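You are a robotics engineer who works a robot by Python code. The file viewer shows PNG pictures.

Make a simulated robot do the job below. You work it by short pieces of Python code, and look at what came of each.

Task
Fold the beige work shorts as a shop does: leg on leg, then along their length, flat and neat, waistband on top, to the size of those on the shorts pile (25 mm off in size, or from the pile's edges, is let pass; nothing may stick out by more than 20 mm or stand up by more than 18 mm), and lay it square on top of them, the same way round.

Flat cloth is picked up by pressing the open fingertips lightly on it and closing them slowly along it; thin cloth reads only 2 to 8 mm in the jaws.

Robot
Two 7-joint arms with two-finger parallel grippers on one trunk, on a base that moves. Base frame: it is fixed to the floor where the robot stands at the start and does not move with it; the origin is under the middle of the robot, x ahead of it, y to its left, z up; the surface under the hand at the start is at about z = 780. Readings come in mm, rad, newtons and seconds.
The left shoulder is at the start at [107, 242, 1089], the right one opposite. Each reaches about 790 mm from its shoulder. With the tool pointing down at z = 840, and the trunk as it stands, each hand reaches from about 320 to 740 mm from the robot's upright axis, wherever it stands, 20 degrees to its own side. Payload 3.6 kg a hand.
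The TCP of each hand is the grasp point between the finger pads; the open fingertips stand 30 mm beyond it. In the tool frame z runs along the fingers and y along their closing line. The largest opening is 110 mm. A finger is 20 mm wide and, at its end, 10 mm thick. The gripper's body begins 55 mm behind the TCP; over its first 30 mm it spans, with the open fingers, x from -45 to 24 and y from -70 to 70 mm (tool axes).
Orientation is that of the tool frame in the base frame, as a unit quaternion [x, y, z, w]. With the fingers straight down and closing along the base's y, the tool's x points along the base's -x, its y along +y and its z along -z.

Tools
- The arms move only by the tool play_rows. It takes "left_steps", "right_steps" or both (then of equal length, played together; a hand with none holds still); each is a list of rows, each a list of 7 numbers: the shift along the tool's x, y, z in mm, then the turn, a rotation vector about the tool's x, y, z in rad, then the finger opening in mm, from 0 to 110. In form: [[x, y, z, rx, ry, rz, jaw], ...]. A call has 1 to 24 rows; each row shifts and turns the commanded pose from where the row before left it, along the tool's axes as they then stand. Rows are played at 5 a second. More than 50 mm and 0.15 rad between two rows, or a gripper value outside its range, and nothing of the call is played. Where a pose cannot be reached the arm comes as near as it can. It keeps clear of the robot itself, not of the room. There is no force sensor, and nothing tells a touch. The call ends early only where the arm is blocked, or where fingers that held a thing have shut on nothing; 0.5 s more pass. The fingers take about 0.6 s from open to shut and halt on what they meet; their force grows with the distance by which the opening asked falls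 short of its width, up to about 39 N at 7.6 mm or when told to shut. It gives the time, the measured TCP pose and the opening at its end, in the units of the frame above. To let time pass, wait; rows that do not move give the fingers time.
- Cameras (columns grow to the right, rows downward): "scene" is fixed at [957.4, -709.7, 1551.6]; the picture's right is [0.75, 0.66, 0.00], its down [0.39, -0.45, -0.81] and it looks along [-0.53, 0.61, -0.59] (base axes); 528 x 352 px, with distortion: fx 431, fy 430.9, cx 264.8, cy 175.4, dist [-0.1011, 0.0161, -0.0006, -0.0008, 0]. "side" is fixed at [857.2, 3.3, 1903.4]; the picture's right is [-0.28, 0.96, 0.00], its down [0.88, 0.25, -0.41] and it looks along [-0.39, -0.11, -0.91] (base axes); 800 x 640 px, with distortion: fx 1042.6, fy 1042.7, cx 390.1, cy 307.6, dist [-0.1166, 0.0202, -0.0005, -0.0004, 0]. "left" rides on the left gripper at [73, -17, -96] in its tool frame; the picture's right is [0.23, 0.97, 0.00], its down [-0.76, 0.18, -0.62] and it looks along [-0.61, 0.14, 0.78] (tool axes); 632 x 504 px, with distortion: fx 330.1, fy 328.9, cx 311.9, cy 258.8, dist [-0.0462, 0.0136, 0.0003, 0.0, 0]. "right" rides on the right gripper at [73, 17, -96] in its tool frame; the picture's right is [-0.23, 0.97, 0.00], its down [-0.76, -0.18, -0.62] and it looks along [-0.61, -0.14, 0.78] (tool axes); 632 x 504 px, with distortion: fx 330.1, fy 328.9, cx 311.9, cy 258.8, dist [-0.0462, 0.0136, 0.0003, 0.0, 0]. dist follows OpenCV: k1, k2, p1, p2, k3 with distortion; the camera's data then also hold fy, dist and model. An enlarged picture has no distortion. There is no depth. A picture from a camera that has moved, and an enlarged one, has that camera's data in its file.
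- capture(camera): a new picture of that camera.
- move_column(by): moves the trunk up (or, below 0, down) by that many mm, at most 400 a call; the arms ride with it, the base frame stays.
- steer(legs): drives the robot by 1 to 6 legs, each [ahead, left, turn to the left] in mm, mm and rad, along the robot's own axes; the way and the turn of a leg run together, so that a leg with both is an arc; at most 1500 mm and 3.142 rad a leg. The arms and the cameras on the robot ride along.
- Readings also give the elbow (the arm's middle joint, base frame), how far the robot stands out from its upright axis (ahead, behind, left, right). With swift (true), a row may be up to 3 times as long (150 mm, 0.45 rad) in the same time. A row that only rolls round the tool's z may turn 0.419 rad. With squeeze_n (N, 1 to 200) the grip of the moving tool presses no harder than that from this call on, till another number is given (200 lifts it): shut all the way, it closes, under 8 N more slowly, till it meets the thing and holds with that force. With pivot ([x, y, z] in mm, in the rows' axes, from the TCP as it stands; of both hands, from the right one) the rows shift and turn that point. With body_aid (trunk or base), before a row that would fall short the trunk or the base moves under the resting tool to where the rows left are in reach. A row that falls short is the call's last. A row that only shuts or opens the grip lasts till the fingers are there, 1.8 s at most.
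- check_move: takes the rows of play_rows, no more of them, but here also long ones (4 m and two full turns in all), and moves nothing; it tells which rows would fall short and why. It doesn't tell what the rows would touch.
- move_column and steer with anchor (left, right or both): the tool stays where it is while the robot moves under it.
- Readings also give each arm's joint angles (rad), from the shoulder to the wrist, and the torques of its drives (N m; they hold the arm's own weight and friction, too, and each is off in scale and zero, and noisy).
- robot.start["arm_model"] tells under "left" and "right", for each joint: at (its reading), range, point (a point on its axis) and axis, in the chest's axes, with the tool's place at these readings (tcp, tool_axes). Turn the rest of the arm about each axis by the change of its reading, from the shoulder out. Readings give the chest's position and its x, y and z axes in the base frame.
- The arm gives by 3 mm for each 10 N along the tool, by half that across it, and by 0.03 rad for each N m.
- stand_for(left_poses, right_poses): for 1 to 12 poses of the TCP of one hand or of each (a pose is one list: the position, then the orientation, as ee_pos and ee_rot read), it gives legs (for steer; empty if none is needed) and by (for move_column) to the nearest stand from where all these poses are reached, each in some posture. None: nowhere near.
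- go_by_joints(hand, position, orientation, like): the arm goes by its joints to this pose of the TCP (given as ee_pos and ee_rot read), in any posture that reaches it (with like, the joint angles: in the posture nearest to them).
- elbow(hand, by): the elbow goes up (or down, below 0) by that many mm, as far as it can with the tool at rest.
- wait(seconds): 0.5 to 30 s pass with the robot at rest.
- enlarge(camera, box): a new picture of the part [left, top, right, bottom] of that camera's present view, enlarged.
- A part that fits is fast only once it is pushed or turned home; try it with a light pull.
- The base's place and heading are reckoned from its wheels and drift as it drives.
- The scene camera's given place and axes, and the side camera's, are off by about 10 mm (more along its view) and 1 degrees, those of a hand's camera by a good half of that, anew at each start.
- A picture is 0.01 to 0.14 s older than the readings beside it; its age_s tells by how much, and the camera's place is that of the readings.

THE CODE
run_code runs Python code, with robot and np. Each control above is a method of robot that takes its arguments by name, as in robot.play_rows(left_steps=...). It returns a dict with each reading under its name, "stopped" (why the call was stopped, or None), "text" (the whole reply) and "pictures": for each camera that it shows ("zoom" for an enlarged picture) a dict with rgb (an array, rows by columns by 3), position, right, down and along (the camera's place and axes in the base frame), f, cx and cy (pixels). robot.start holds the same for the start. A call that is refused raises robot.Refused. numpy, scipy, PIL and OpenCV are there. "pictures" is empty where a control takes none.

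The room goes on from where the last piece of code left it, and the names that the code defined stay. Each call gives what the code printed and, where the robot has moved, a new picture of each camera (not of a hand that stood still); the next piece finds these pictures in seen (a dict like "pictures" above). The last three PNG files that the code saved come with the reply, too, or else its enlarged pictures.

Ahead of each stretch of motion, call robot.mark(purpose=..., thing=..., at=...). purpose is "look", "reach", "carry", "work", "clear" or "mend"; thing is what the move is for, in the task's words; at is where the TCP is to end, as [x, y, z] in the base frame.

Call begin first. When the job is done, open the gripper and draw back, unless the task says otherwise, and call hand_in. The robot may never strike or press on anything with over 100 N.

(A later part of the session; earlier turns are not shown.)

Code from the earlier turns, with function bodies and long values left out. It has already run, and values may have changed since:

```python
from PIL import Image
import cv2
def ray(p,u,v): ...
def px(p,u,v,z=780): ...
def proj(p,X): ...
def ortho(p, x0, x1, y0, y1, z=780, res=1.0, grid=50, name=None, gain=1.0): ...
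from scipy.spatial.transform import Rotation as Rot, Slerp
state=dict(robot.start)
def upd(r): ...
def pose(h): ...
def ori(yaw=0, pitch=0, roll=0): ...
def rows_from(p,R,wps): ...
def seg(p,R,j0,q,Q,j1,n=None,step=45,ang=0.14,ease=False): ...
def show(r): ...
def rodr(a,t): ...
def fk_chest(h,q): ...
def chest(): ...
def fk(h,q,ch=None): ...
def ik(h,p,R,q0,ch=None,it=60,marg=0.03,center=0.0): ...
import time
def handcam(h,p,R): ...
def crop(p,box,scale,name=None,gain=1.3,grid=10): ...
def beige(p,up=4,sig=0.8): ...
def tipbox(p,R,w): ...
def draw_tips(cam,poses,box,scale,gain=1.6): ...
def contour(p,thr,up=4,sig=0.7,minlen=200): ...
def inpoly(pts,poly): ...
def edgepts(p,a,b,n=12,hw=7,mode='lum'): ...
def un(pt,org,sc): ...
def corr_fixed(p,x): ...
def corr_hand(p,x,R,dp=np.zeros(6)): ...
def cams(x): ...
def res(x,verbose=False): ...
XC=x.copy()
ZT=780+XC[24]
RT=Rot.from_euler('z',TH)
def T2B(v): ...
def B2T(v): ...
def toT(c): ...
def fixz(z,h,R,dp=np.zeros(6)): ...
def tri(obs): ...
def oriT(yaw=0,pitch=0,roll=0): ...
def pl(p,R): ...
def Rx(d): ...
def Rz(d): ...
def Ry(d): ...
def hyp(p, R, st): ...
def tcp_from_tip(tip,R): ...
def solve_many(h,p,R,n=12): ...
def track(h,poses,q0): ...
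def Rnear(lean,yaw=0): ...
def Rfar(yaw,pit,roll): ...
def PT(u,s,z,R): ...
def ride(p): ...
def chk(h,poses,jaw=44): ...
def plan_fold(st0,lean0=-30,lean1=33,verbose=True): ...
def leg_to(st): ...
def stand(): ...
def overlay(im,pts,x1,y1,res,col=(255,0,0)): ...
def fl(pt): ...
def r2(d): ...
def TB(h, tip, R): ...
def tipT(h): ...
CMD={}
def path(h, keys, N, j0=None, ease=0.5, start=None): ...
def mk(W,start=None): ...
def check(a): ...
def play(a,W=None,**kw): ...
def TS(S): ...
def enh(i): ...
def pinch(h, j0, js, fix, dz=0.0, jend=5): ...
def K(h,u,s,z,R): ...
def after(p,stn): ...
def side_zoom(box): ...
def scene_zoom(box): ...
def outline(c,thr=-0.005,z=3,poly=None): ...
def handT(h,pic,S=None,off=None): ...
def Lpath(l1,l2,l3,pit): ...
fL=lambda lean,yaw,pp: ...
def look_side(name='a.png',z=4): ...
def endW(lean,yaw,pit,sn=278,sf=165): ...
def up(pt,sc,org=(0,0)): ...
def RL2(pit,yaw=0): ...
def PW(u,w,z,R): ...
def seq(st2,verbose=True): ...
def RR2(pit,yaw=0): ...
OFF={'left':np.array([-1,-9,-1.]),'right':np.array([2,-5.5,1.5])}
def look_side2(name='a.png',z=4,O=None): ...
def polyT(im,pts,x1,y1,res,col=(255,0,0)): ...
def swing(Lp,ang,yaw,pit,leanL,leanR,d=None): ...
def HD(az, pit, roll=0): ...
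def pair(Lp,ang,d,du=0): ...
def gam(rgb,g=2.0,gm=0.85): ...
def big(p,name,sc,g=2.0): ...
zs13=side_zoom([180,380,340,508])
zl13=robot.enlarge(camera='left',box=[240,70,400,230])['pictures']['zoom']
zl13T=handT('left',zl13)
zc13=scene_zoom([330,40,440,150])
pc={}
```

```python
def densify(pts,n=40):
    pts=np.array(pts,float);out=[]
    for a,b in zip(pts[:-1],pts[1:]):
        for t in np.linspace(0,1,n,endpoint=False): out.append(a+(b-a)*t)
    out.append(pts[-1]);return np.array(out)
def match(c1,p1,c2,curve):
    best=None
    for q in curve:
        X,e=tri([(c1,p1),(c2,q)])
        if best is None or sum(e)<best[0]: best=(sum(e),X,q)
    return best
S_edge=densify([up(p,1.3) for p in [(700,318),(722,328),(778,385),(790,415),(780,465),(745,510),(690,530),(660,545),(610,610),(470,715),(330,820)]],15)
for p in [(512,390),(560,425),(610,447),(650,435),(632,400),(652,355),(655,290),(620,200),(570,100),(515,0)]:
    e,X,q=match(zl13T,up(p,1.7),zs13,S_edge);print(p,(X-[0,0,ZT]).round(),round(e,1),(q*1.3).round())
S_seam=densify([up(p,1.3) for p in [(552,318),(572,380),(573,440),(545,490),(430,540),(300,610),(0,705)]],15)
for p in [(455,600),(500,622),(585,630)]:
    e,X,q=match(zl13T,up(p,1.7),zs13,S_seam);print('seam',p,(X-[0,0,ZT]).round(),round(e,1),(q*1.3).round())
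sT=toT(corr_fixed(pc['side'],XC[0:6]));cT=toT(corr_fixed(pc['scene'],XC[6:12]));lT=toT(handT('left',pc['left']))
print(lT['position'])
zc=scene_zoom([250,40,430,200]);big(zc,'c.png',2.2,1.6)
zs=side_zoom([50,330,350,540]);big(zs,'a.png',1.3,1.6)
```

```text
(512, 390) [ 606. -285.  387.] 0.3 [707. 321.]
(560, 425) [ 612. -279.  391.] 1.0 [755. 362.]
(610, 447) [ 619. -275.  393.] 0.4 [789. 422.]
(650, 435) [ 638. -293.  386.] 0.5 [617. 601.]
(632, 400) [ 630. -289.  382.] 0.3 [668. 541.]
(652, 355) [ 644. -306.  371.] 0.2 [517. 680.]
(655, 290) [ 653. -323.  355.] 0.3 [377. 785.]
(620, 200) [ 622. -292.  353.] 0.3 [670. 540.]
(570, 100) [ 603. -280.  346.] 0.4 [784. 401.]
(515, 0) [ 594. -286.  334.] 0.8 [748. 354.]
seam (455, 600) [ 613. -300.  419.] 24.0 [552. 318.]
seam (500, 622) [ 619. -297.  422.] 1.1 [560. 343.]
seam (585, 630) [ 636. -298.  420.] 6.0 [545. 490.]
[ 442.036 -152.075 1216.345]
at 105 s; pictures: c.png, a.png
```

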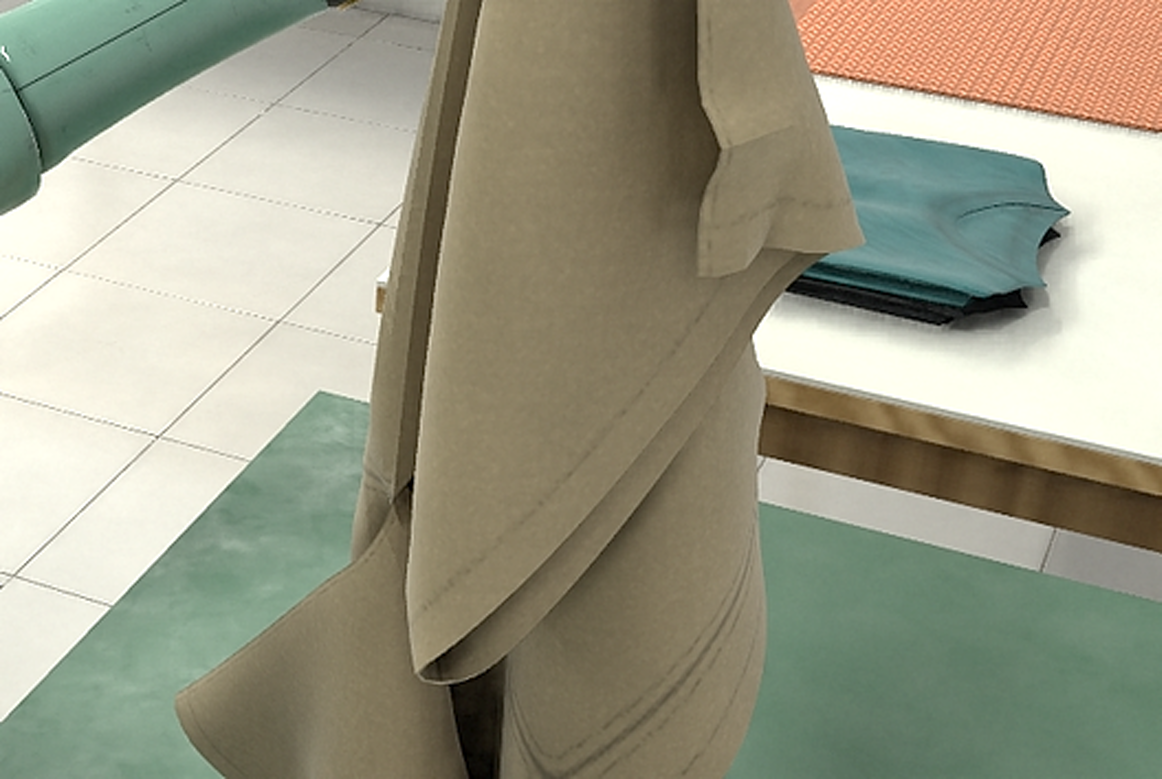

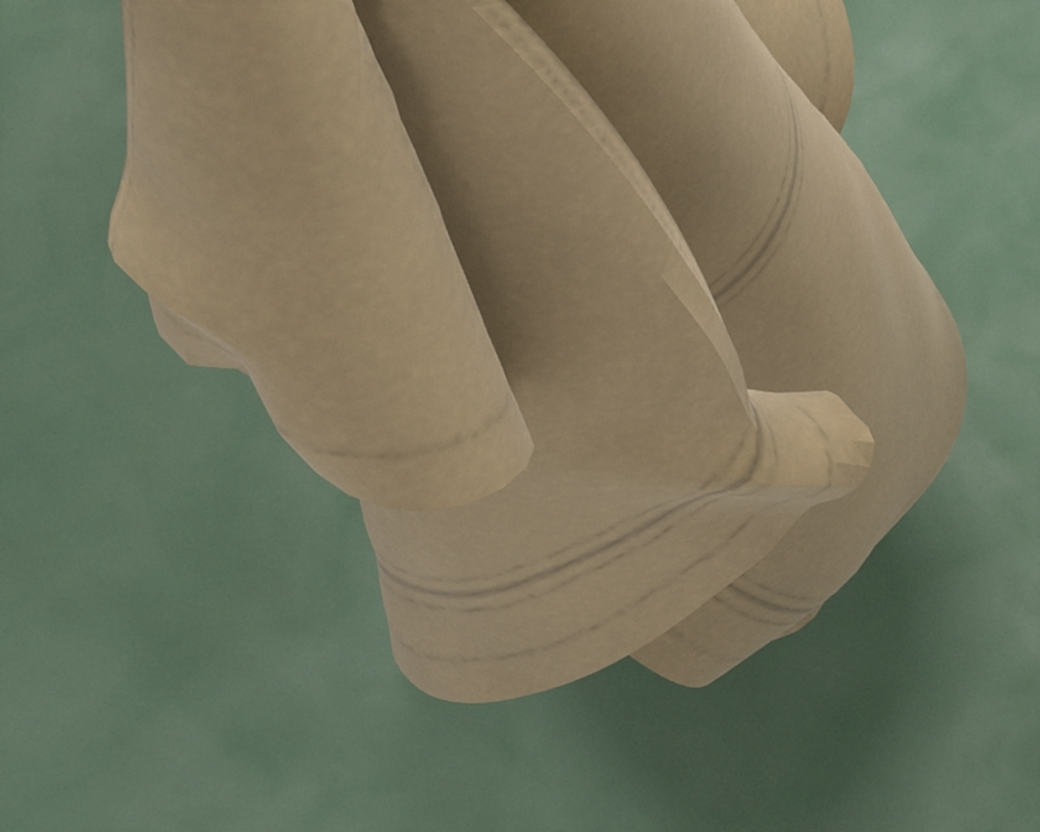

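```python
lT=handT('left',pc['left']);rT=handT('right',pc['right'])
def beige(rgb):
    f=cv2.GaussianBlur(rgb.astype(np.float32),(0,0),0.8)
    s=f.sum(2)+1
    return ((f[...,0]-f[...,1])/s>0.01)&((f[...,1]-f[...,2])/s>0.01)
def hull(cams,us,ws,zs_):
    U,W_,Z=np.meshgrid(us,ws,zs_,indexing='ij');P=np.stack([U.ravel(),W_.ravel(),Z.ravel()+ZT],-1)
    ok=np.ones(len(P),bool)
    for c,m in cams:
        uv=np.round(proj(c,P)).astype(int);H,Wd=m.shape
        ins=(uv[:,0]>=0)&(uv[:,0]<Wd)&(uv[:,1]>=0)&(uv[:,1]<H)
        v=np.ones(len(P),bool);v[ins]=m[uv[ins,1],uv[ins,0]];ok&=v
    return ok.reshape(U.shape)
ms=beige(sT['rgb']);ml=beige(lT['rgb']);mc=beige(cT['rgb'])
# left-camera pixels covered by the gripper tell nothing
occ=np.zeros(ml.shape,np.uint8)
for poly in [[(0,490),(150,480),(290,340),(345,288),(388,292),(385,360),(320,525),(680,575),(636,410),(665,350),(700,360),(830,580),(1074,600),(1074,857),(0,857)]]:
    cv2.fillPoly(occ,[np.round(np.array(poly)/1.7).astype(np.int32)],1)
ml2=ml|(occ>0)
us=np.arange(440,760,3.);ws=np.arange(-460,-180,3.);zl=[330,370,400,430,460,500]
Hh=hull([(sT,ms),(lT,ml2),(cT,mc)],us,ws,np.array(zl,float))
tiles=[]
for k,z in enumerate(zl):
    im=np.zeros((len(us),len(ws),3),np.uint8);im[Hh[:,:,k]]=(200,170,120)
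    im=cv2.resize(im[::-1,::-1],None,fx=4,fy=4,interpolation=cv2.INTER_NEAREST)
    for u in range(450,760,50):
        r=int((us[-1]-u)/3*4+2);cv2.line(im,(0,r),(im.shape[1],r),(90,90,0),1);cv2.putText(im,str(u),(0,r),0,0.4,(255,255,255),1)
    for w in range(-450,-180,50):
        c=int((ws[-1]-w)/3*4+2);cv2.line(im,(c,0),(c,im.shape[0]),(90,90,0),1);cv2.putText(im,str(w),(c-15,im.shape[0]-5),0,0.4,(255,255,255),1)
    cv2.putText(im,'z=%d'%z,(150,20),0,0.6,(255,255,255),1);tiles.append(im)
Image.fromarray(np.vstack([np.hstack(tiles[:3]),np.hstack(tiles[3:])])).save('a.png')
big(pc['right'],'b.png',1.5,1.5)
Ssm=densify([up(p,1.3) for p in [(358,445),(363,470),(355,495),(335,520)]],15)
for p in [(312,165),(380,135),(452,122)]:
    e,X,q=match(lT,up(p,1.7),sT,Ssm);print('cone seam',p,(X-[0,0,ZT]).round(),round(e,1),(q*1.3).round())
print(zl13T['f'],zs13['f'])
```

```text
cone seam (312, 165) [ 517. -306.  375.] 38.1 [358. 445.]
cone seam (380, 135) [ 529. -303.  361.] 0.5 [359. 450.]
cone seam (452, 122) [ 564. -314.  341.] 0.4 [340. 513.]
1015.6 5140.6
at 105 s; pictures: a.png, b.png
```

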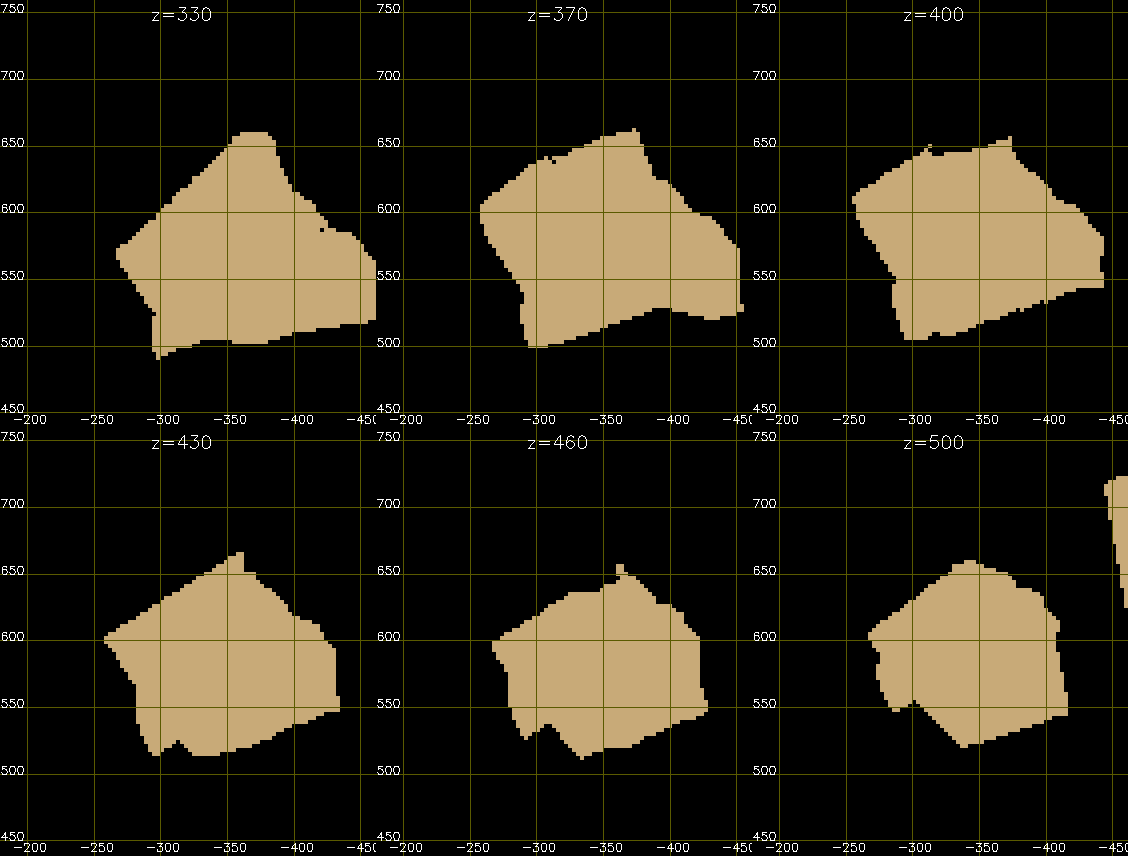

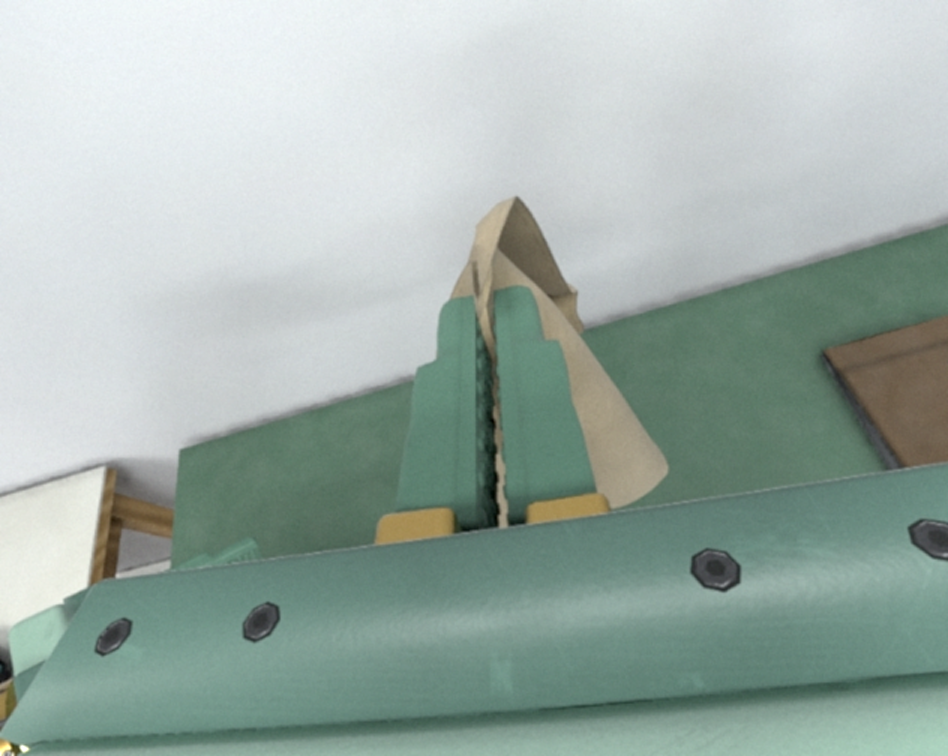

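```python
def unit(v): v=np.array(v,float);return v/np.linalg.norm(v)
def Rzx(z,x):
    z=unit(z);x=np.array(x,float);x=unit(x-z*(x@z));return Rot.from_matrix(np.stack([x,np.cross(z,x),z],1))
a_=unit([8,-19,30]);b_=unit([23,-34,-27]);b_=unit(b_-a_*(a_@b_));n_=np.cross(a_,b_)
phi=np.radians(28);f_=b_*np.cos(phi)+n_*np.sin(phi)
RA=Rzx(unit(f_+[0,0,-0.12]),-a_);fA=RA.apply([0,0,1])
M=np.array([619.5,-290,404.5]);tipA=M+24*fA
print('f',fA.round(2),'y',RA.apply([0,1,0]).round(2),'tip',tipA.round())
for yy in(-60,60):
    print([ (tipA+RA.apply([x,yy,z])).round().tolist() for x in(-45,24) for z in(-85,-115)])
print('cam',(tipA+RA.apply([73,-17,-126])).round())
q0=state['left_joint angles']
poses=[TB('left',M-28*fA+[0,6,0],RA),TB('left',tipA,RA)]
for o in track('left',poses,q0): print(o)
print(chk('left',poses,44))
print(stand(),state['trunk travel left (down, up)'])
```

```text
f [ 0.77 -0.35 -0.54] y [0.57 0.75 0.33] tip [ 638. -298.  392.]
[[552.0, -339.0, 453.0], [529.0, -329.0, 469.0], [531.0, -301.0, 399.0], [508.0, -290.0, 415.0]]
[[620.0, -249.0, 492.0], [597.0, -238.0, 508.0], [600.0, -210.0, 438.0], [577.0, -200.0, 454.0]]
cam [ 510. -227.  397.]
(array([ 2.36,  0.58, -1.47,  1.82,  1.73, -1.41,  0.97]), np.float64(0.0), np.float64(0.0), array([ 315.,  136., 1234.]))
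(array([ 2.21,  0.48, -1.43,  1.71,  1.6 , -1.4 ,  0.93]), np.float64(0.0), np.float64(0.0), array([ 351.,  117., 1205.]))
every row is in reach
[  -2.4 -337.4    0.1] [-207.0, 556.0]
at 105 s; pictures: scene, side
```

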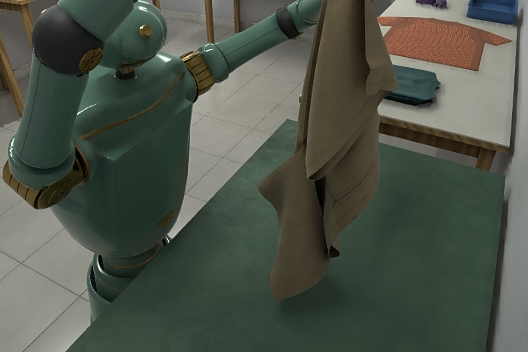

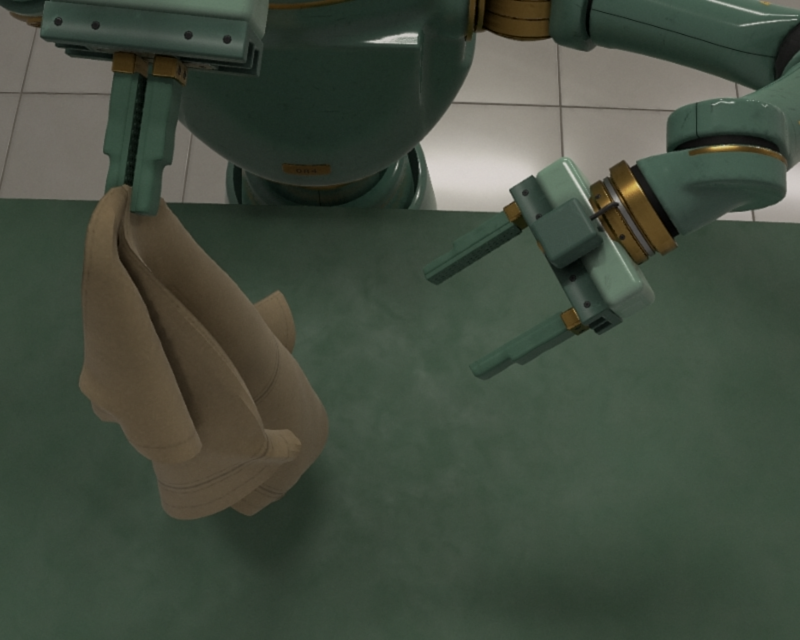

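```python
phi=np.radians(18);f_=b_*np.cos(phi)+n_*np.sin(phi)
RA=Rzx(unit(f_+[0,0,-0.06]),-unit(a_+0.12*np.array([0.6,0.8,0])));fA=RA.apply([0,0,1])
tipA=M+26*fA
print('f',fA.round(2),'y',RA.apply([0,1,0]).round(2),'tip',tipA.round())
print([ (tipA+RA.apply([x,-60,z])).round().tolist() for x in(-22,24) for z in(-85,-115)])
pre=M-22*fA+[0,2,0]
W={'left':path('left',[(0.6,*TB('left',M-62*fA+[0,22,2],Slerp([0,1],Rot.concatenate([ori(-65,62),RA]))(0.7)),54),(1,*TB('left',pre,RA),46)],7,j0=70,start=CMD['left'])}
a=mk(W,CMD)
if check(a):
    robot.mark(purpose='mend',thing='beige work shorts (free waist corner)',at=list(TB('left',tipA,RA)[0]))
    play(a,W)
    zs14=side_zoom([200,340,400,500]);big(zs14,'a.png',1.3,1.6)
    l14=handT('left',robot.capture(camera='left')['pictures']['left']);big(l14,'b.png',1.7,1.5)
```

```text
f [ 0.69 -0.48 -0.55] y [0.65 0.75 0.16] tip [ 637. -303.  390.]
[[547.0, -317.0, 445.0], [527.0, -302.0, 462.0], [532.0, -295.0, 408.0], [512.0, -281.0, 424.0]]
left 7 max step 24.9 0.097
every row is in reach
stopped None t 106.8 chest [165.7, -303.7, 1093.6]
left tip [ 604.6 -278.2  416.5] width 45.2 q [2.531, 0.62, -1.742, 1.766, 1.878, -1.018, 0.794] tau [17.55, -1.34, 4.47, -1.97, -0.25, 0.39, -0.19]
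   off from aim [ 0.2 -0.8  0. ] [-0.006  0.002  0.002]
at 108 s; pictures: scene, left, side, a.png, b.png
```

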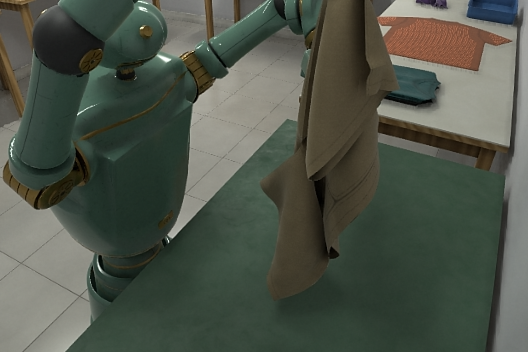

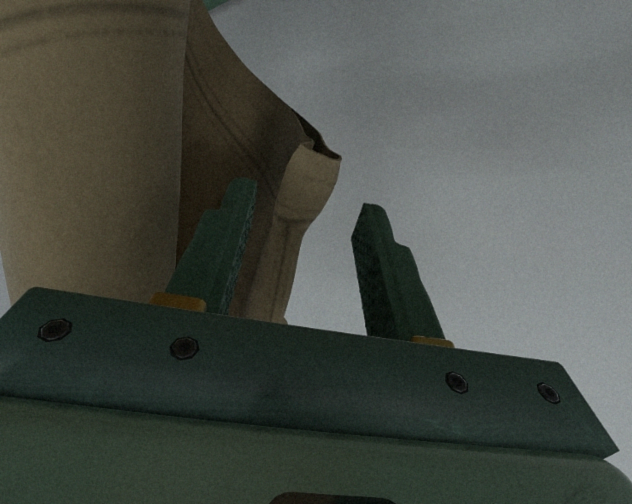

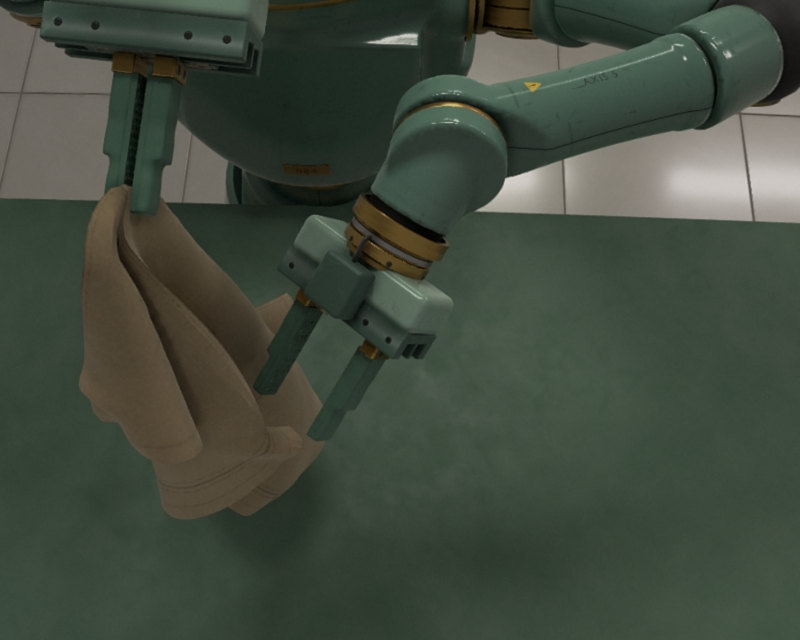

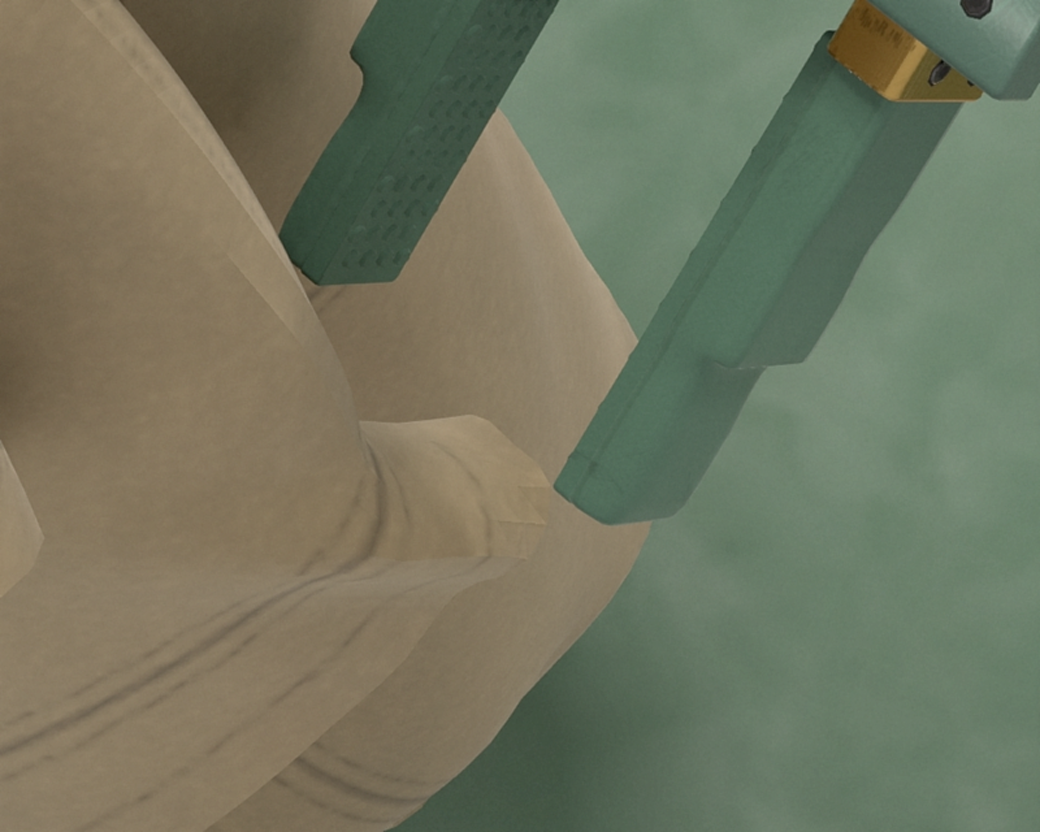

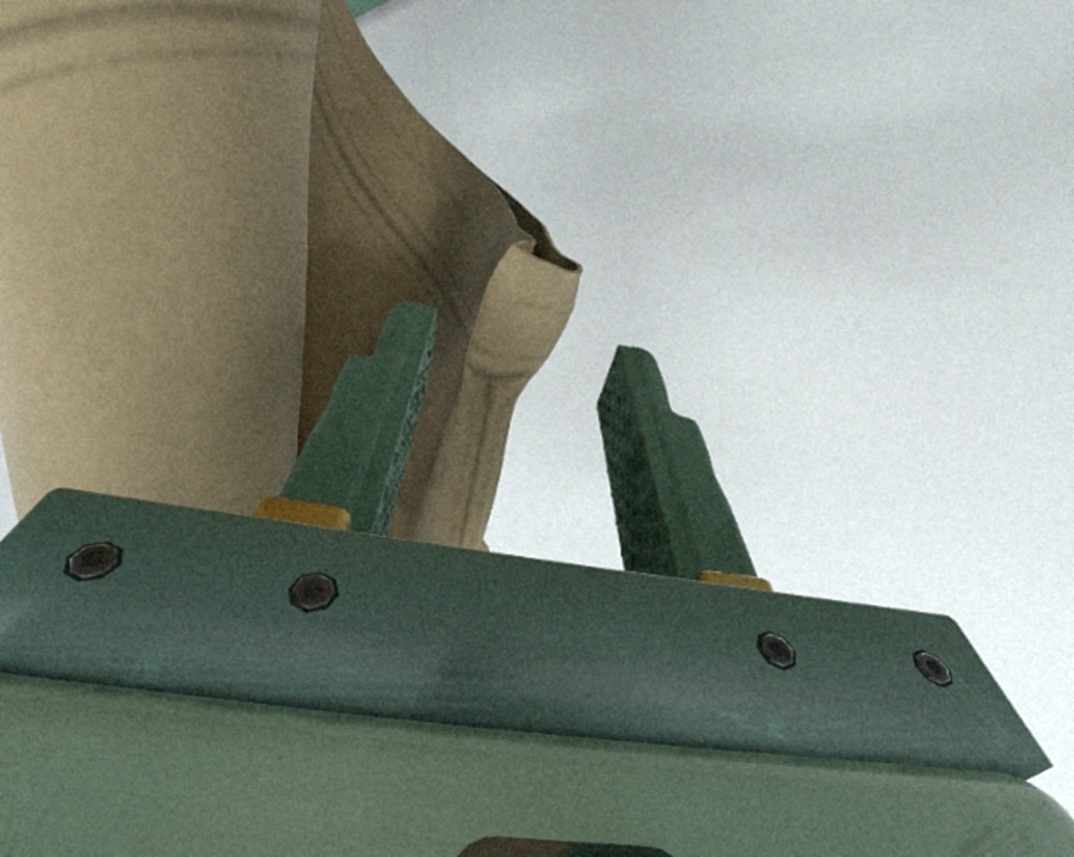

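```python
tp=tipT('left');Rl=RT.inv()*pose('left')[1]
for nm,a,b in [('c1',(475,416),(515,243)),('K',(535,545),(580,268)),('s1',(362,422),(470,358)),('sK',(372,550),(533,372))]:
    X,e=tri([(zs14,up(a,1.3)),(l14,up(b,1.7))]);X=X-[0,0,ZT];print(nm,X.round(),e,'tool',Rl.inv().apply(X-tp).round())
for x in(-10,10):
    for y in(-22.6,22.6):
        P=tp+Rl.apply([x,y,0])+[0,0,ZT];print(x,y,(proj(zs14,P)*1.3).round(),(proj(l14,P)*1.7).round())
```

```text
c1 [ 600. -282.  388.] [np.float64(14.9), np.float64(6.4)] tool [ 24. -10.  15.]
K [ 619. -272.  391.] [np.float64(10.2), np.float64(4.0)] tool [19. 10. 21.]
s1 [ 608. -297.  415.] [np.float64(5.1), np.float64(2.0)] tool [ -9. -12.  12.]
sK [ 629. -292.  419.] [np.float64(8.3), np.float64(2.7)] tool [-16.   5.  22.]
-10 -22.6 [344. 301.] [430. 376.]
-10 22.6 [572. 500.] [594. 408.]
10 -22.6 [426. 296.] [440. 308.]
10 22.6 [650. 490.] [617. 346.]
at 108 s; pictures: none, as the robot has not moved
```

```python
p0,R_=CMD['left']
def tl(d,j): return (p0+R_.apply(d),R_,j)
W={'left':[tl([0.5,0,16],46),tl([1.5,-0.5,34],46),tl([2,-1,45],42),tl([2,-1.5,47],30),tl([2,-2,47],20),tl([2,-2,47],14),tl([2,-2,47],8),tl([2,-2,47],0),tl([2,-2,47],0)]}
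a=mk(W,CMD)
if check(a):
    play(a,W)
    zs15=side_zoom([200,340,400,500]);big(zs15,'a.png',1.3,1.6)
    zl=robot.enlarge(camera='left',box=[200,100,420,300])['pictures']['zoom'];big(zl,'b.png',1.7,1.7)
```

```text
left 9 max step 18.0 0.0
every row is in reach
stopped None t 115.1 chest [164.9, -304.0, 1094.9]
left tip [ 635.  -301.4  389.5] width 8.3 q [2.456, 0.531, -1.773, 1.681, 1.791, -0.944, 0.787] tau [18.84, -0.46, 4.42, -1.75, -0.32, 0.42, -0.08]
   off from aim [ 0.3 -0.8  0.7] [-0.001  0.004  0.002]
at 115 s; pictures: scene, left, side, a.png, b.png
```

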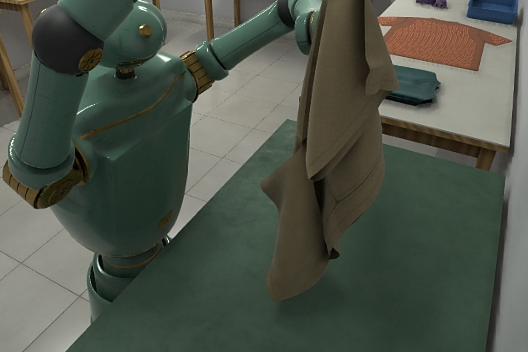

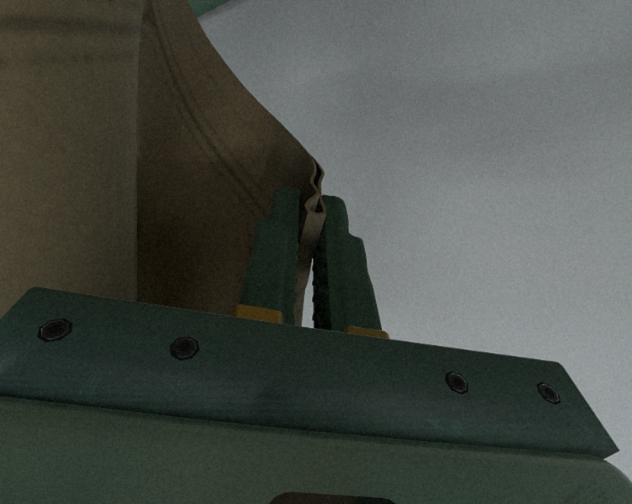

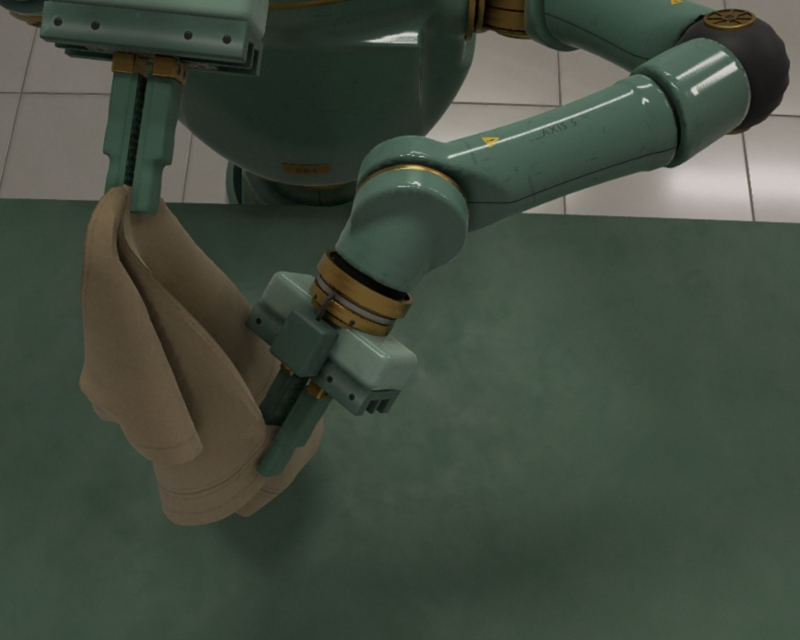

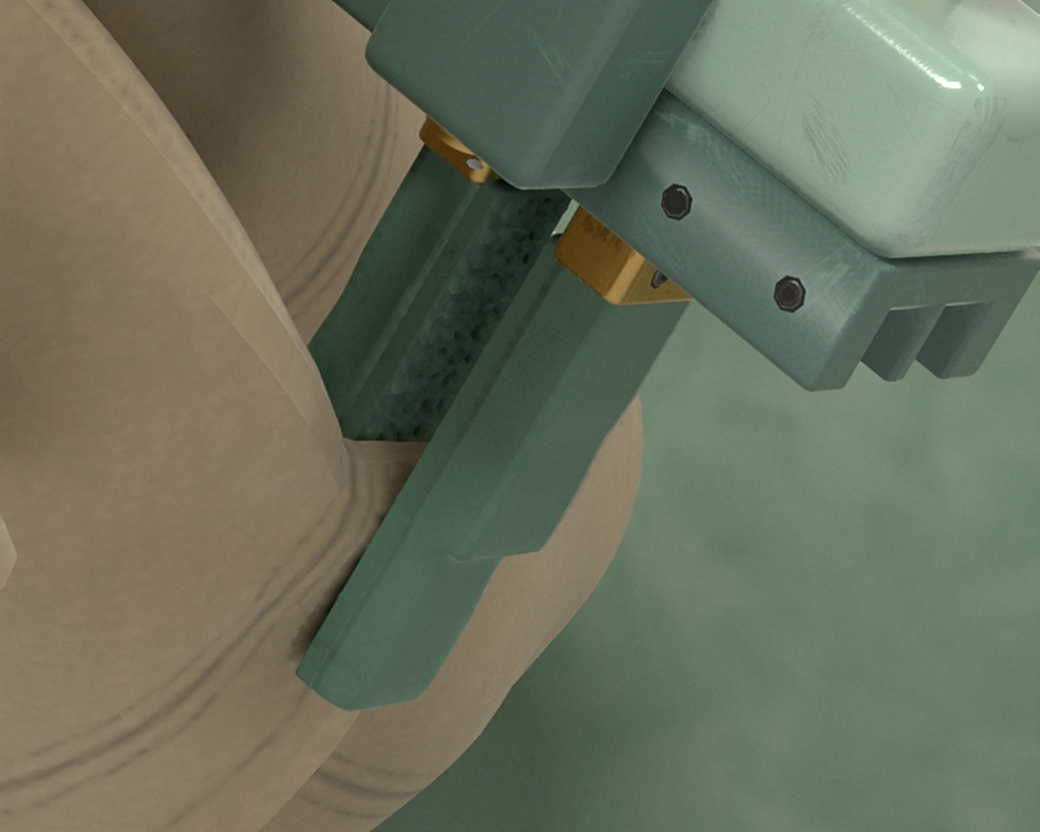

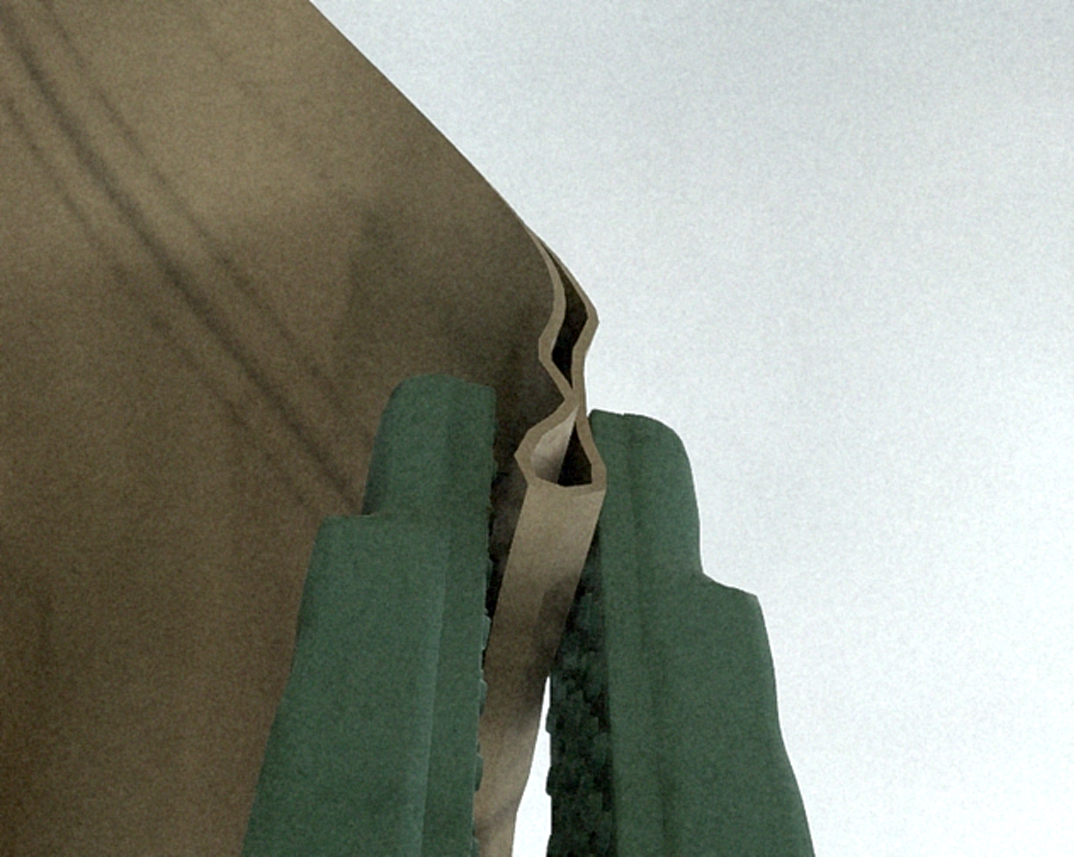

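```python
c0,C0=chest();print(B2T(c0)-[0,0,ZT],(RT.inv().as_matrix()@C0).round(2))
pp,RR,pts,axs=fk('left',state['left_joint angles']);print([ (B2T(p)-[0,0,ZT]).round().tolist() for p in pts],(B2T(pp)-[0,0,ZT]).round())
def chz(dz): return (c0+[0,0,dz],C0)
def trk(h,seq,q0,pr=True):
    # seq: (name,tip,R,dz of trunk)
    q=np.array(q0,float);prev=None;out=[]
    for nm,tip,R,dz in seq:
        p,Rb=TB(h,tip,R);p=p-[0,0,dz]
        if prev is None:
            a,b,_,_=fk(h,q);prev=(a,Rot.from_matrix(b))
        worst=0;wr=0
        for a,b,_ in seg(prev[0],prev[1],0,p,Rb,0):
            q,e1,e2,pts=ik(h,a,b,q,center=0.1,it=25);worst=max(worst,e1);wr=max(wr,e2)
        prev=(p,Rb);out.append(q.copy())
        if pr: print('%-8s'%nm,q.round(2),'err',round(e1),round(e2,2),'worst',round(worst),round(wr,2),'elbow',(B2T(pts[3])-[0,0,ZT-dz]).round(),'wrist',(B2T(pts[5])-[0,0,ZT-dz]).round())
    return out
DZ=220
seq=[('down',[560,-170,640],ori(-90,10),DZ),('y180',[500,-190,670],Rfar(0,25,0),DZ),('y225',[450,-200,690],HD(-45,40),DZ),('y270',[420,-200,690],HD(-90,40),DZ),
('spread',[500,-140,560],HD(-70,65),DZ),('spread0',[500,-140,540],HD(-60,70),0),('mid',[620,-150,250],Rfar(0,45,-50),0),('lay',[747,-165,15],Rfar(0,40,-40),0),('top',[747,-250,170],Rfar(0,40,0),0)]
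qs=trk('left',seq,state['left_joint angles'])
print('flipped')
q=qs[1].copy();q[4]-=np.pi;q[5]*=-1;q[6]+=np.pi
qs2=trk('left',seq[1:],q)
```

```text
[  85.292 -335.162  312.491] [[ 0.97 -0.    0.24]
 [ 0.    1.    0.  ]
 [-0.24 -0.    0.97]]
[[103.0, -161.0, 308.0], [103.0, -93.0, 308.0], [167.0, -46.0, 356.0], [333.0, 41.0, 473.0], [396.0, -29.0, 495.0], [482.0, -204.0, 511.0], [520.0, -231.0, 480.0]] [ 613. -295.  407.]
down     [ 2.23  0.4  -1.12  0.96  2.83 -2.71  0.37] err 42 0.17 worst 42 0.17 elbow [370.   6. 658.] wrist [ 562. -102.  846.]
y180     [ 2.62  0.51 -1.51  1.56  2.72 -2.27 -1.23] err 0 0.0 worst 39 0.18 elbow [300.  35. 735.] wrist [ 406. -199.  868.]
y225     [ 2.33  0.75 -1.02  1.83  2.6  -2.04 -1.93] err 0 0.0 worst 0 0.0 elbow [308. 101. 663.] wrist [ 349. -109.  858.]
y270     [ 1.97  0.71 -0.67  1.67  2.83 -2.14 -2.58] err 30 0.17 worst 30 0.17 elbow [344.  97. 589.] wrist [424. -38. 831.]
spread   [ 1.14  0.74 -0.08  2.    2.38 -1.87 -2.78] err 0 0.0 worst 1 0.0 elbow [301. 116. 405.] wrist [431.  38. 652.]
spread0  [ 1.81  0.65 -0.25  1.69  2.38 -2.03 -2.38] err 0 0.0 worst 0 0.0 elbow [355.  91. 334.] wrist [396.  30. 614.]
mid      [ 1.04  0.68 -0.35  2.03  1.48 -1.51 -1.55] err 0 0.0 worst 0 0.0 elbow [299.  95. 152.] wrist [463. -40. 349.]
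lay      [ 1.02  0.38 -0.56  1.2   1.27 -1.01 -2.38] err 0 0.0 worst 0 0.0 elbow [327.  10. 114.] wrist [605. -66. 143.]
top      [ 1.54  0.15 -0.96  1.19  1.12 -1.78 -1.81] err 0 0.0 worst 0 0.0 elbow [408. -71. 240.] wrist [ 605. -259.  338.]
flipped
y180     [ 2.7   0.51 -1.63  1.56 -1.93  2.16  0.32] err 0 0.0 worst 32 0.18 elbow [285.  35. 748.] wrist [ 406. -199.  868.]
y225     [ 2.47  0.8  -1.21  1.83 -1.75  1.88 -0.12] err 0 0.0 worst 0 0.0 elbow [284. 111. 681.] wrist [ 349. -109.  858.]
y270     [ 2.32  0.77 -1.13  1.61 -1.44  2.02 -1.  ] err 0 0.0 worst 0 0.0 elbow [308. 107. 655.] wrist [419. -68. 858.]
spread   [ 1.66  1.25 -0.96  2.   -1.23  1.15 -0.82] err 0 0.0 worst 0 0.0 elbow [224. 196. 525.] wrist [431.  38. 652.]
spread0  [ 2.15  1.   -0.91  1.69 -1.46  1.45 -0.48] err 0 0.0 worst 0 0.0 elbow [273. 158. 385.] wrist [396.  30. 614.]
mid      [ 1.62  1.07 -1.19  2.03 -2.16  0.87  1.22] err 0 0.0 worst 0 0.0 elbow [273. 169. 285.] wrist [463. -40. 349.]
lay      [ 1.42  0.62 -1.42  1.2  -1.83  0.51  0.61] err 0 0.0 worst 0 0.0 elbow [354.  65. 207.] wrist [605. -66. 143.]
top      [ 2.04  0.22 -1.87  1.19 -2.24  1.24  0.78] err 0 0.0 worst 0 0.0 elbow [407. -50. 369.] wrist [ 605. -259.  338.]
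at 115 s; pictures: none, as the robot has not moved
```

```python
seqL=[('out',[600,-190,440],ori(-65,42),0),('down',[470,-150,520],ori(-100,8),0),('y150',[450,-170,545],ori(-150,-15),0),('y200',[460,-215,600],HD(-20,50),0),('y240',[460,-250,670],HD(-62,82),0),('y255',[440,-260,670],HD(-75,85),0)]
qs=trk('left',seqL,state['left_joint angles'])
print()
seqR=[('mid',[540,-375,580],HD(5,62),0),('rel',[480,-385,460],HD(20,55),0),('away',[500,-560,420],HD(50,65),0),('pre',[570,-520,270],HD(110,105),0),('gr',[530,-400,320],HD(118,115),0)]
qr=trk('right',seqR,state['right_joint angles'])
for nm,seq in(('left',seqL),('right',seqR)):
    print(chk(nm,[TB(nm,t,R) for _,t,R,_ in seq],0))
```

```text
out      [ 2.26  0.62 -1.29  1.22  2.61 -1.82  0.23] err 0 0.0 worst 0 0.0 elbow [344.  65. 431.] wrist [537. -66. 603.]
down     [ 2.44  0.6  -1.25  1.23  2.83 -2.46  0.18] err 76 0.4 worst 94 0.41 elbow [319.  61. 475.] wrist [468. -74. 683.]
y150     [ 2.94  0.45 -1.83  1.44  2.83 -2.19 -0.97] err 50 0.27 worst 121 0.5 elbow [236.  18. 569.] wrist [ 381. -196.  699.]
y200     [ 2.68  0.5  -1.15  1.49  2.5  -2.23 -1.54] err 0 0.0 worst 39 0.21 elbow [278.  35. 534.] wrist [ 301. -166.  740.]
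y240     [ 2.13  0.4  -0.38  1.56  2.1  -1.77 -2.31] err 0 0.0 worst 0 0.0 elbow [371.  20. 424.] wrist [357. -67. 700.]
y255     [ 2.04  0.3  -0.24  1.53  2.2  -1.79 -2.42] err 0 0.0 worst 0 0.0 elbow [388.  -5. 403.] wrist [382. -57. 688.]

mid      [ 2.77  0.33 -1.51  1.48 -2.24  1.83  0.53] err 0 0.0 worst 0 0.0 elbow [ 281. -648.  558.] wrist [ 348. -397.  685.]
rel      [ 2.56  0.6  -1.36  2.02 -2.16  1.76  0.65] err 0 0.0 worst 0 0.0 elbow [ 303. -727.  499.] wrist [ 313. -452.  588.]
away     [ 2.01  1.33 -1.04  2.03 -1.47  1.22 -0.36] err 0 0.0 worst 0 0.0 elbow [ 201. -873.  341.] wrist [ 374. -718.  514.]
pre      [ 1.42  0.64 -1.03  0.89 -0.92  2.18 -2.26] err 0 0.0 worst 0 0.0 elbow [ 356. -743.  220.] wrist [ 645. -725.  215.]
gr       [ 1.31  0.49 -0.89  1.21 -0.7   1.76 -1.94] err 0 0.0 worst 0 0.0 elbow [ 365. -701.  185.] wrist [ 626. -582.  229.]
left hand would fall short: row 2, 3, 4 (row 2: joint 5 at its end (1 is at the shoulder); short by 100.0 mm and 0.559 rad; another posture of the arm reaches the last pose; with body_aid the robot looks for a place from which the rows are in reach)
every row is in reach
at 115 s; pictures: scene, side
```

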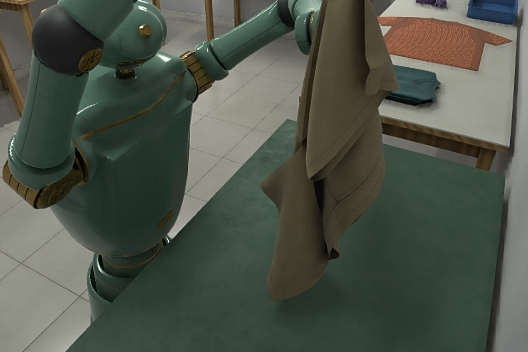

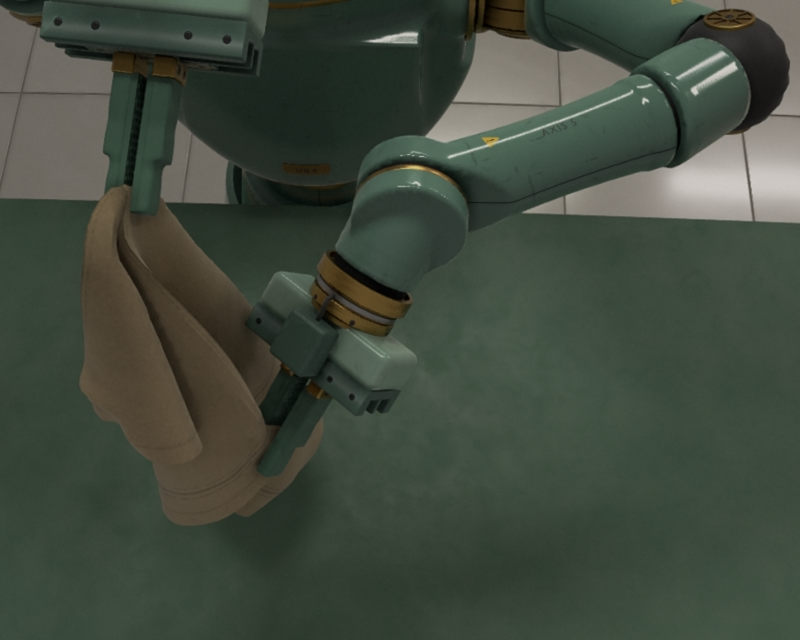

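```python
def LR(az,pit,roll): return ori(az,pit)*Rot.from_euler('z',roll,degrees=True)   # camera under, then rolled about the fingers
print((LR(-62,82,180)*HD(-62,82).inv()).magnitude(),(LR(0,45,90)*RL2(45).inv()).magnitude())
keysL=[(0.3,[605,-215,455],LR(-22,52,42)),(0.65,[550,-185,565],LR(-15,56,95)),(1.0,[510,-215,630],LR(-25,64,138))]
keysR=[(0.3,[548,-372,612],HD(0,64)),(0.65,[525,-415,560],HD(10,62)),(1.0,[490,-385,470],HD(20,58))]
WL=path('left',[(t,*TB('left',p,R),0) for t,p,R in keysL],20,start=CMD['left'])
WR=path('right',[(t,*TB('right',p,R),0) for t,p,R in keysR],20,j0=0,start=CMD['right'])
def tipof(h,w): return B2T(w[0]+w[1].apply([0,0,30]))-[0,0,ZT]-OFF[h]
for l,r in list(zip(WL,WR))[::2]:
    d=tipof('right',r)-tipof('left',l);print(tipof('left',l).round(),tipof('right',r).round(),round(np.linalg.norm(d)),'dir in left tool',(RT.inv()*l[1]).inv().apply(unit(d)).round(2))
d=tipT('right')-tipT('left');print('now',np.linalg.norm(d),(RT.inv()*pose('left')[1]).inv().apply(unit(d)).round(2),CMD['rightj'])
W={'left':WL,'right':WR};a=mk(W,CMD);check(a)
seqL=[('k%d'%i,p,R,0) for i,(t,p,R) in enumerate(keysL)]+[('y240',[460,-250,670],HD(-55,80),0),('y255',[440,-260,675],HD(-75,85),0)]
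qs=trk('left',seqL,state['left_joint angles'])
print(chk('left',[TB('left',t,R) for _,t,R,_ in seqL],0))
```

```text
1.9229626863835643e-16 0.0
[ 632. -292.  394.] [ 559. -347.  633.] 256 dir in left tool [-0.77 -0.16 -0.62]
[ 626. -268.  409.] [ 556. -352.  628.] 245 dir in left tool [-0.8  -0.17 -0.57]
[ 617. -240.  429.] [ 553. -360.  621.] 236 dir in left tool [-0.84 -0.18 -0.5 ]
[ 603. -213.  458.] [ 547. -374.  611.] 229 dir in left tool [-0.91 -0.17 -0.39]
[ 584. -194.  497.] [ 541. -392.  596.] 226 dir in left tool [-0.97 -0.08 -0.21]
[ 563. -185.  540.] [ 532. -409.  577.] 229 dir in left tool [-1.    0.07  0.  ]
[ 545. -186.  575.] [ 522. -415.  552.] 232 dir in left tool [-0.96  0.18  0.2 ]
[ 531. -194.  599.] [ 511. -410.  524.] 229 dir in left tool [-0.91  0.22  0.34]
[ 521. -203.  615.] [ 501. -399.  498.] 229 dir in left tool [-0.87  0.21  0.44]
[ 513. -212.  626.] [ 493. -389.  478.] 232 dir in left tool [-0.85  0.18  0.49]
now 260.8291023586853 [-0.75 -0.17 -0.64] 0.0
left 20 max step 24.3 0.17
right 20 max step 14.8 0.034
every row is in reach
k0       [ 2.43  0.64 -1.46  1.67  1.97 -1.54  0.47] err 0 0.0 worst 0 0.0 elbow [320.  71. 464.] wrist [ 443. -159.  589.]
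k1       [ 2.47  0.57 -1.13  1.56  2.12 -2.04 -0.21] err 0 0.0 worst 0 0.0 elbow [313.  54. 487.] wrist [ 373. -147.  687.]
k2       [ 2.46  0.49 -0.9   1.51  2.1  -2.07 -1.05] err 0 0.0 worst 0 0.0 elbow [319.  34. 495.] wrist [ 330. -140.  725.]
y240     [ 2.19  0.41 -0.44  1.59  2.05 -1.82 -2.18] err 0 0.0 worst 0 0.0 elbow [363.  22. 438.] wrist [335. -81. 707.]
y255     [ 2.06  0.28 -0.22  1.51  2.2  -1.81 -2.41] err 0 0.0 worst 0 0.0 elbow [388. -11. 408.] wrist [382. -57. 693.]
every row is in reach
at 115 s; pictures: scene, side
```

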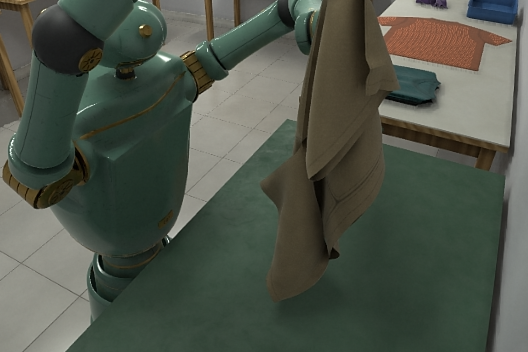

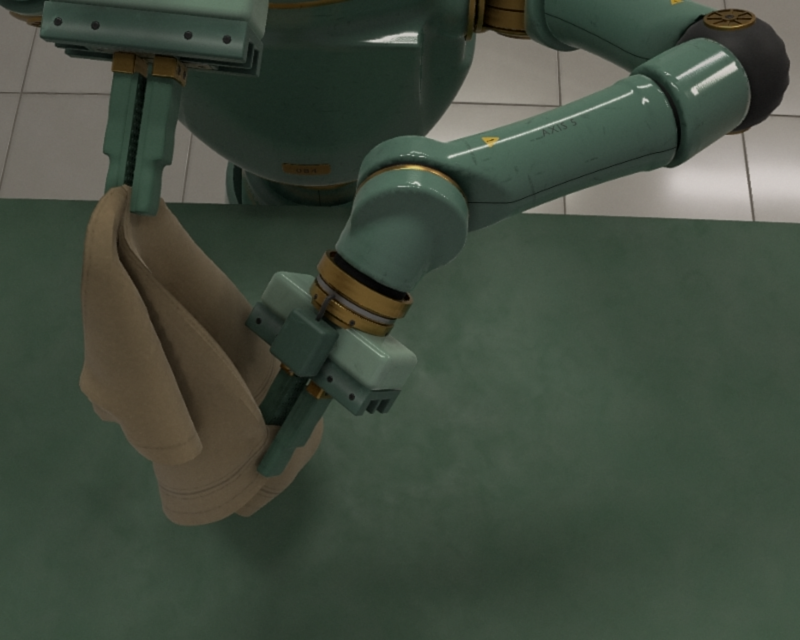

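```python
WL=path('left',[(t,*TB('left',p,R),0) for t,p,R in keysL],23,j0=0,start=CMD['left'],ease=0.4)
WR=path('right',[(t,*TB('right',p,R),0) for t,p,R in keysR],23,j0=0,start=CMD['right'],ease=0.4)
W={'left':WL,'right':WR};a=mk(W,CMD)
if check(a):
    robot.mark(purpose='mend',thing='beige work shorts (hand over to the waist corner)',at=list(WL[-1][0]))
    play(a,W)
```

```text
left 23 max step 20.3 0.141
right 23 max step 12.5 0.029
every row is in reach
stopped None t 120.2 chest [165.9, -304.0, 1093.0]
left tip [ 510.6 -216.7  629.3] width 3.2 q [2.642, 0.572, -1.185, 1.504, 2.155, -1.805, -1.168] tau [15.05, 0.75, 3.49, -2.4, -0.97, 0.11, -0.19]
   off from aim [ 0.6 -1.7 -0.8] [ 0.001 -0.001 -0.002]
right tip [ 488.9 -384.2  471.4] width 3.4 q [2.59, 0.604, -1.382, 2.007, -2.164, 1.695, 0.677] tau [9.64, -0.11, 3.6, -5.03, -0.4, -0.01, -0.16]
   off from aim [-1.1  0.7  1.3] [ 0.007 -0.002  0.003]
at 120 s; pictures: scene, right, left, side
```

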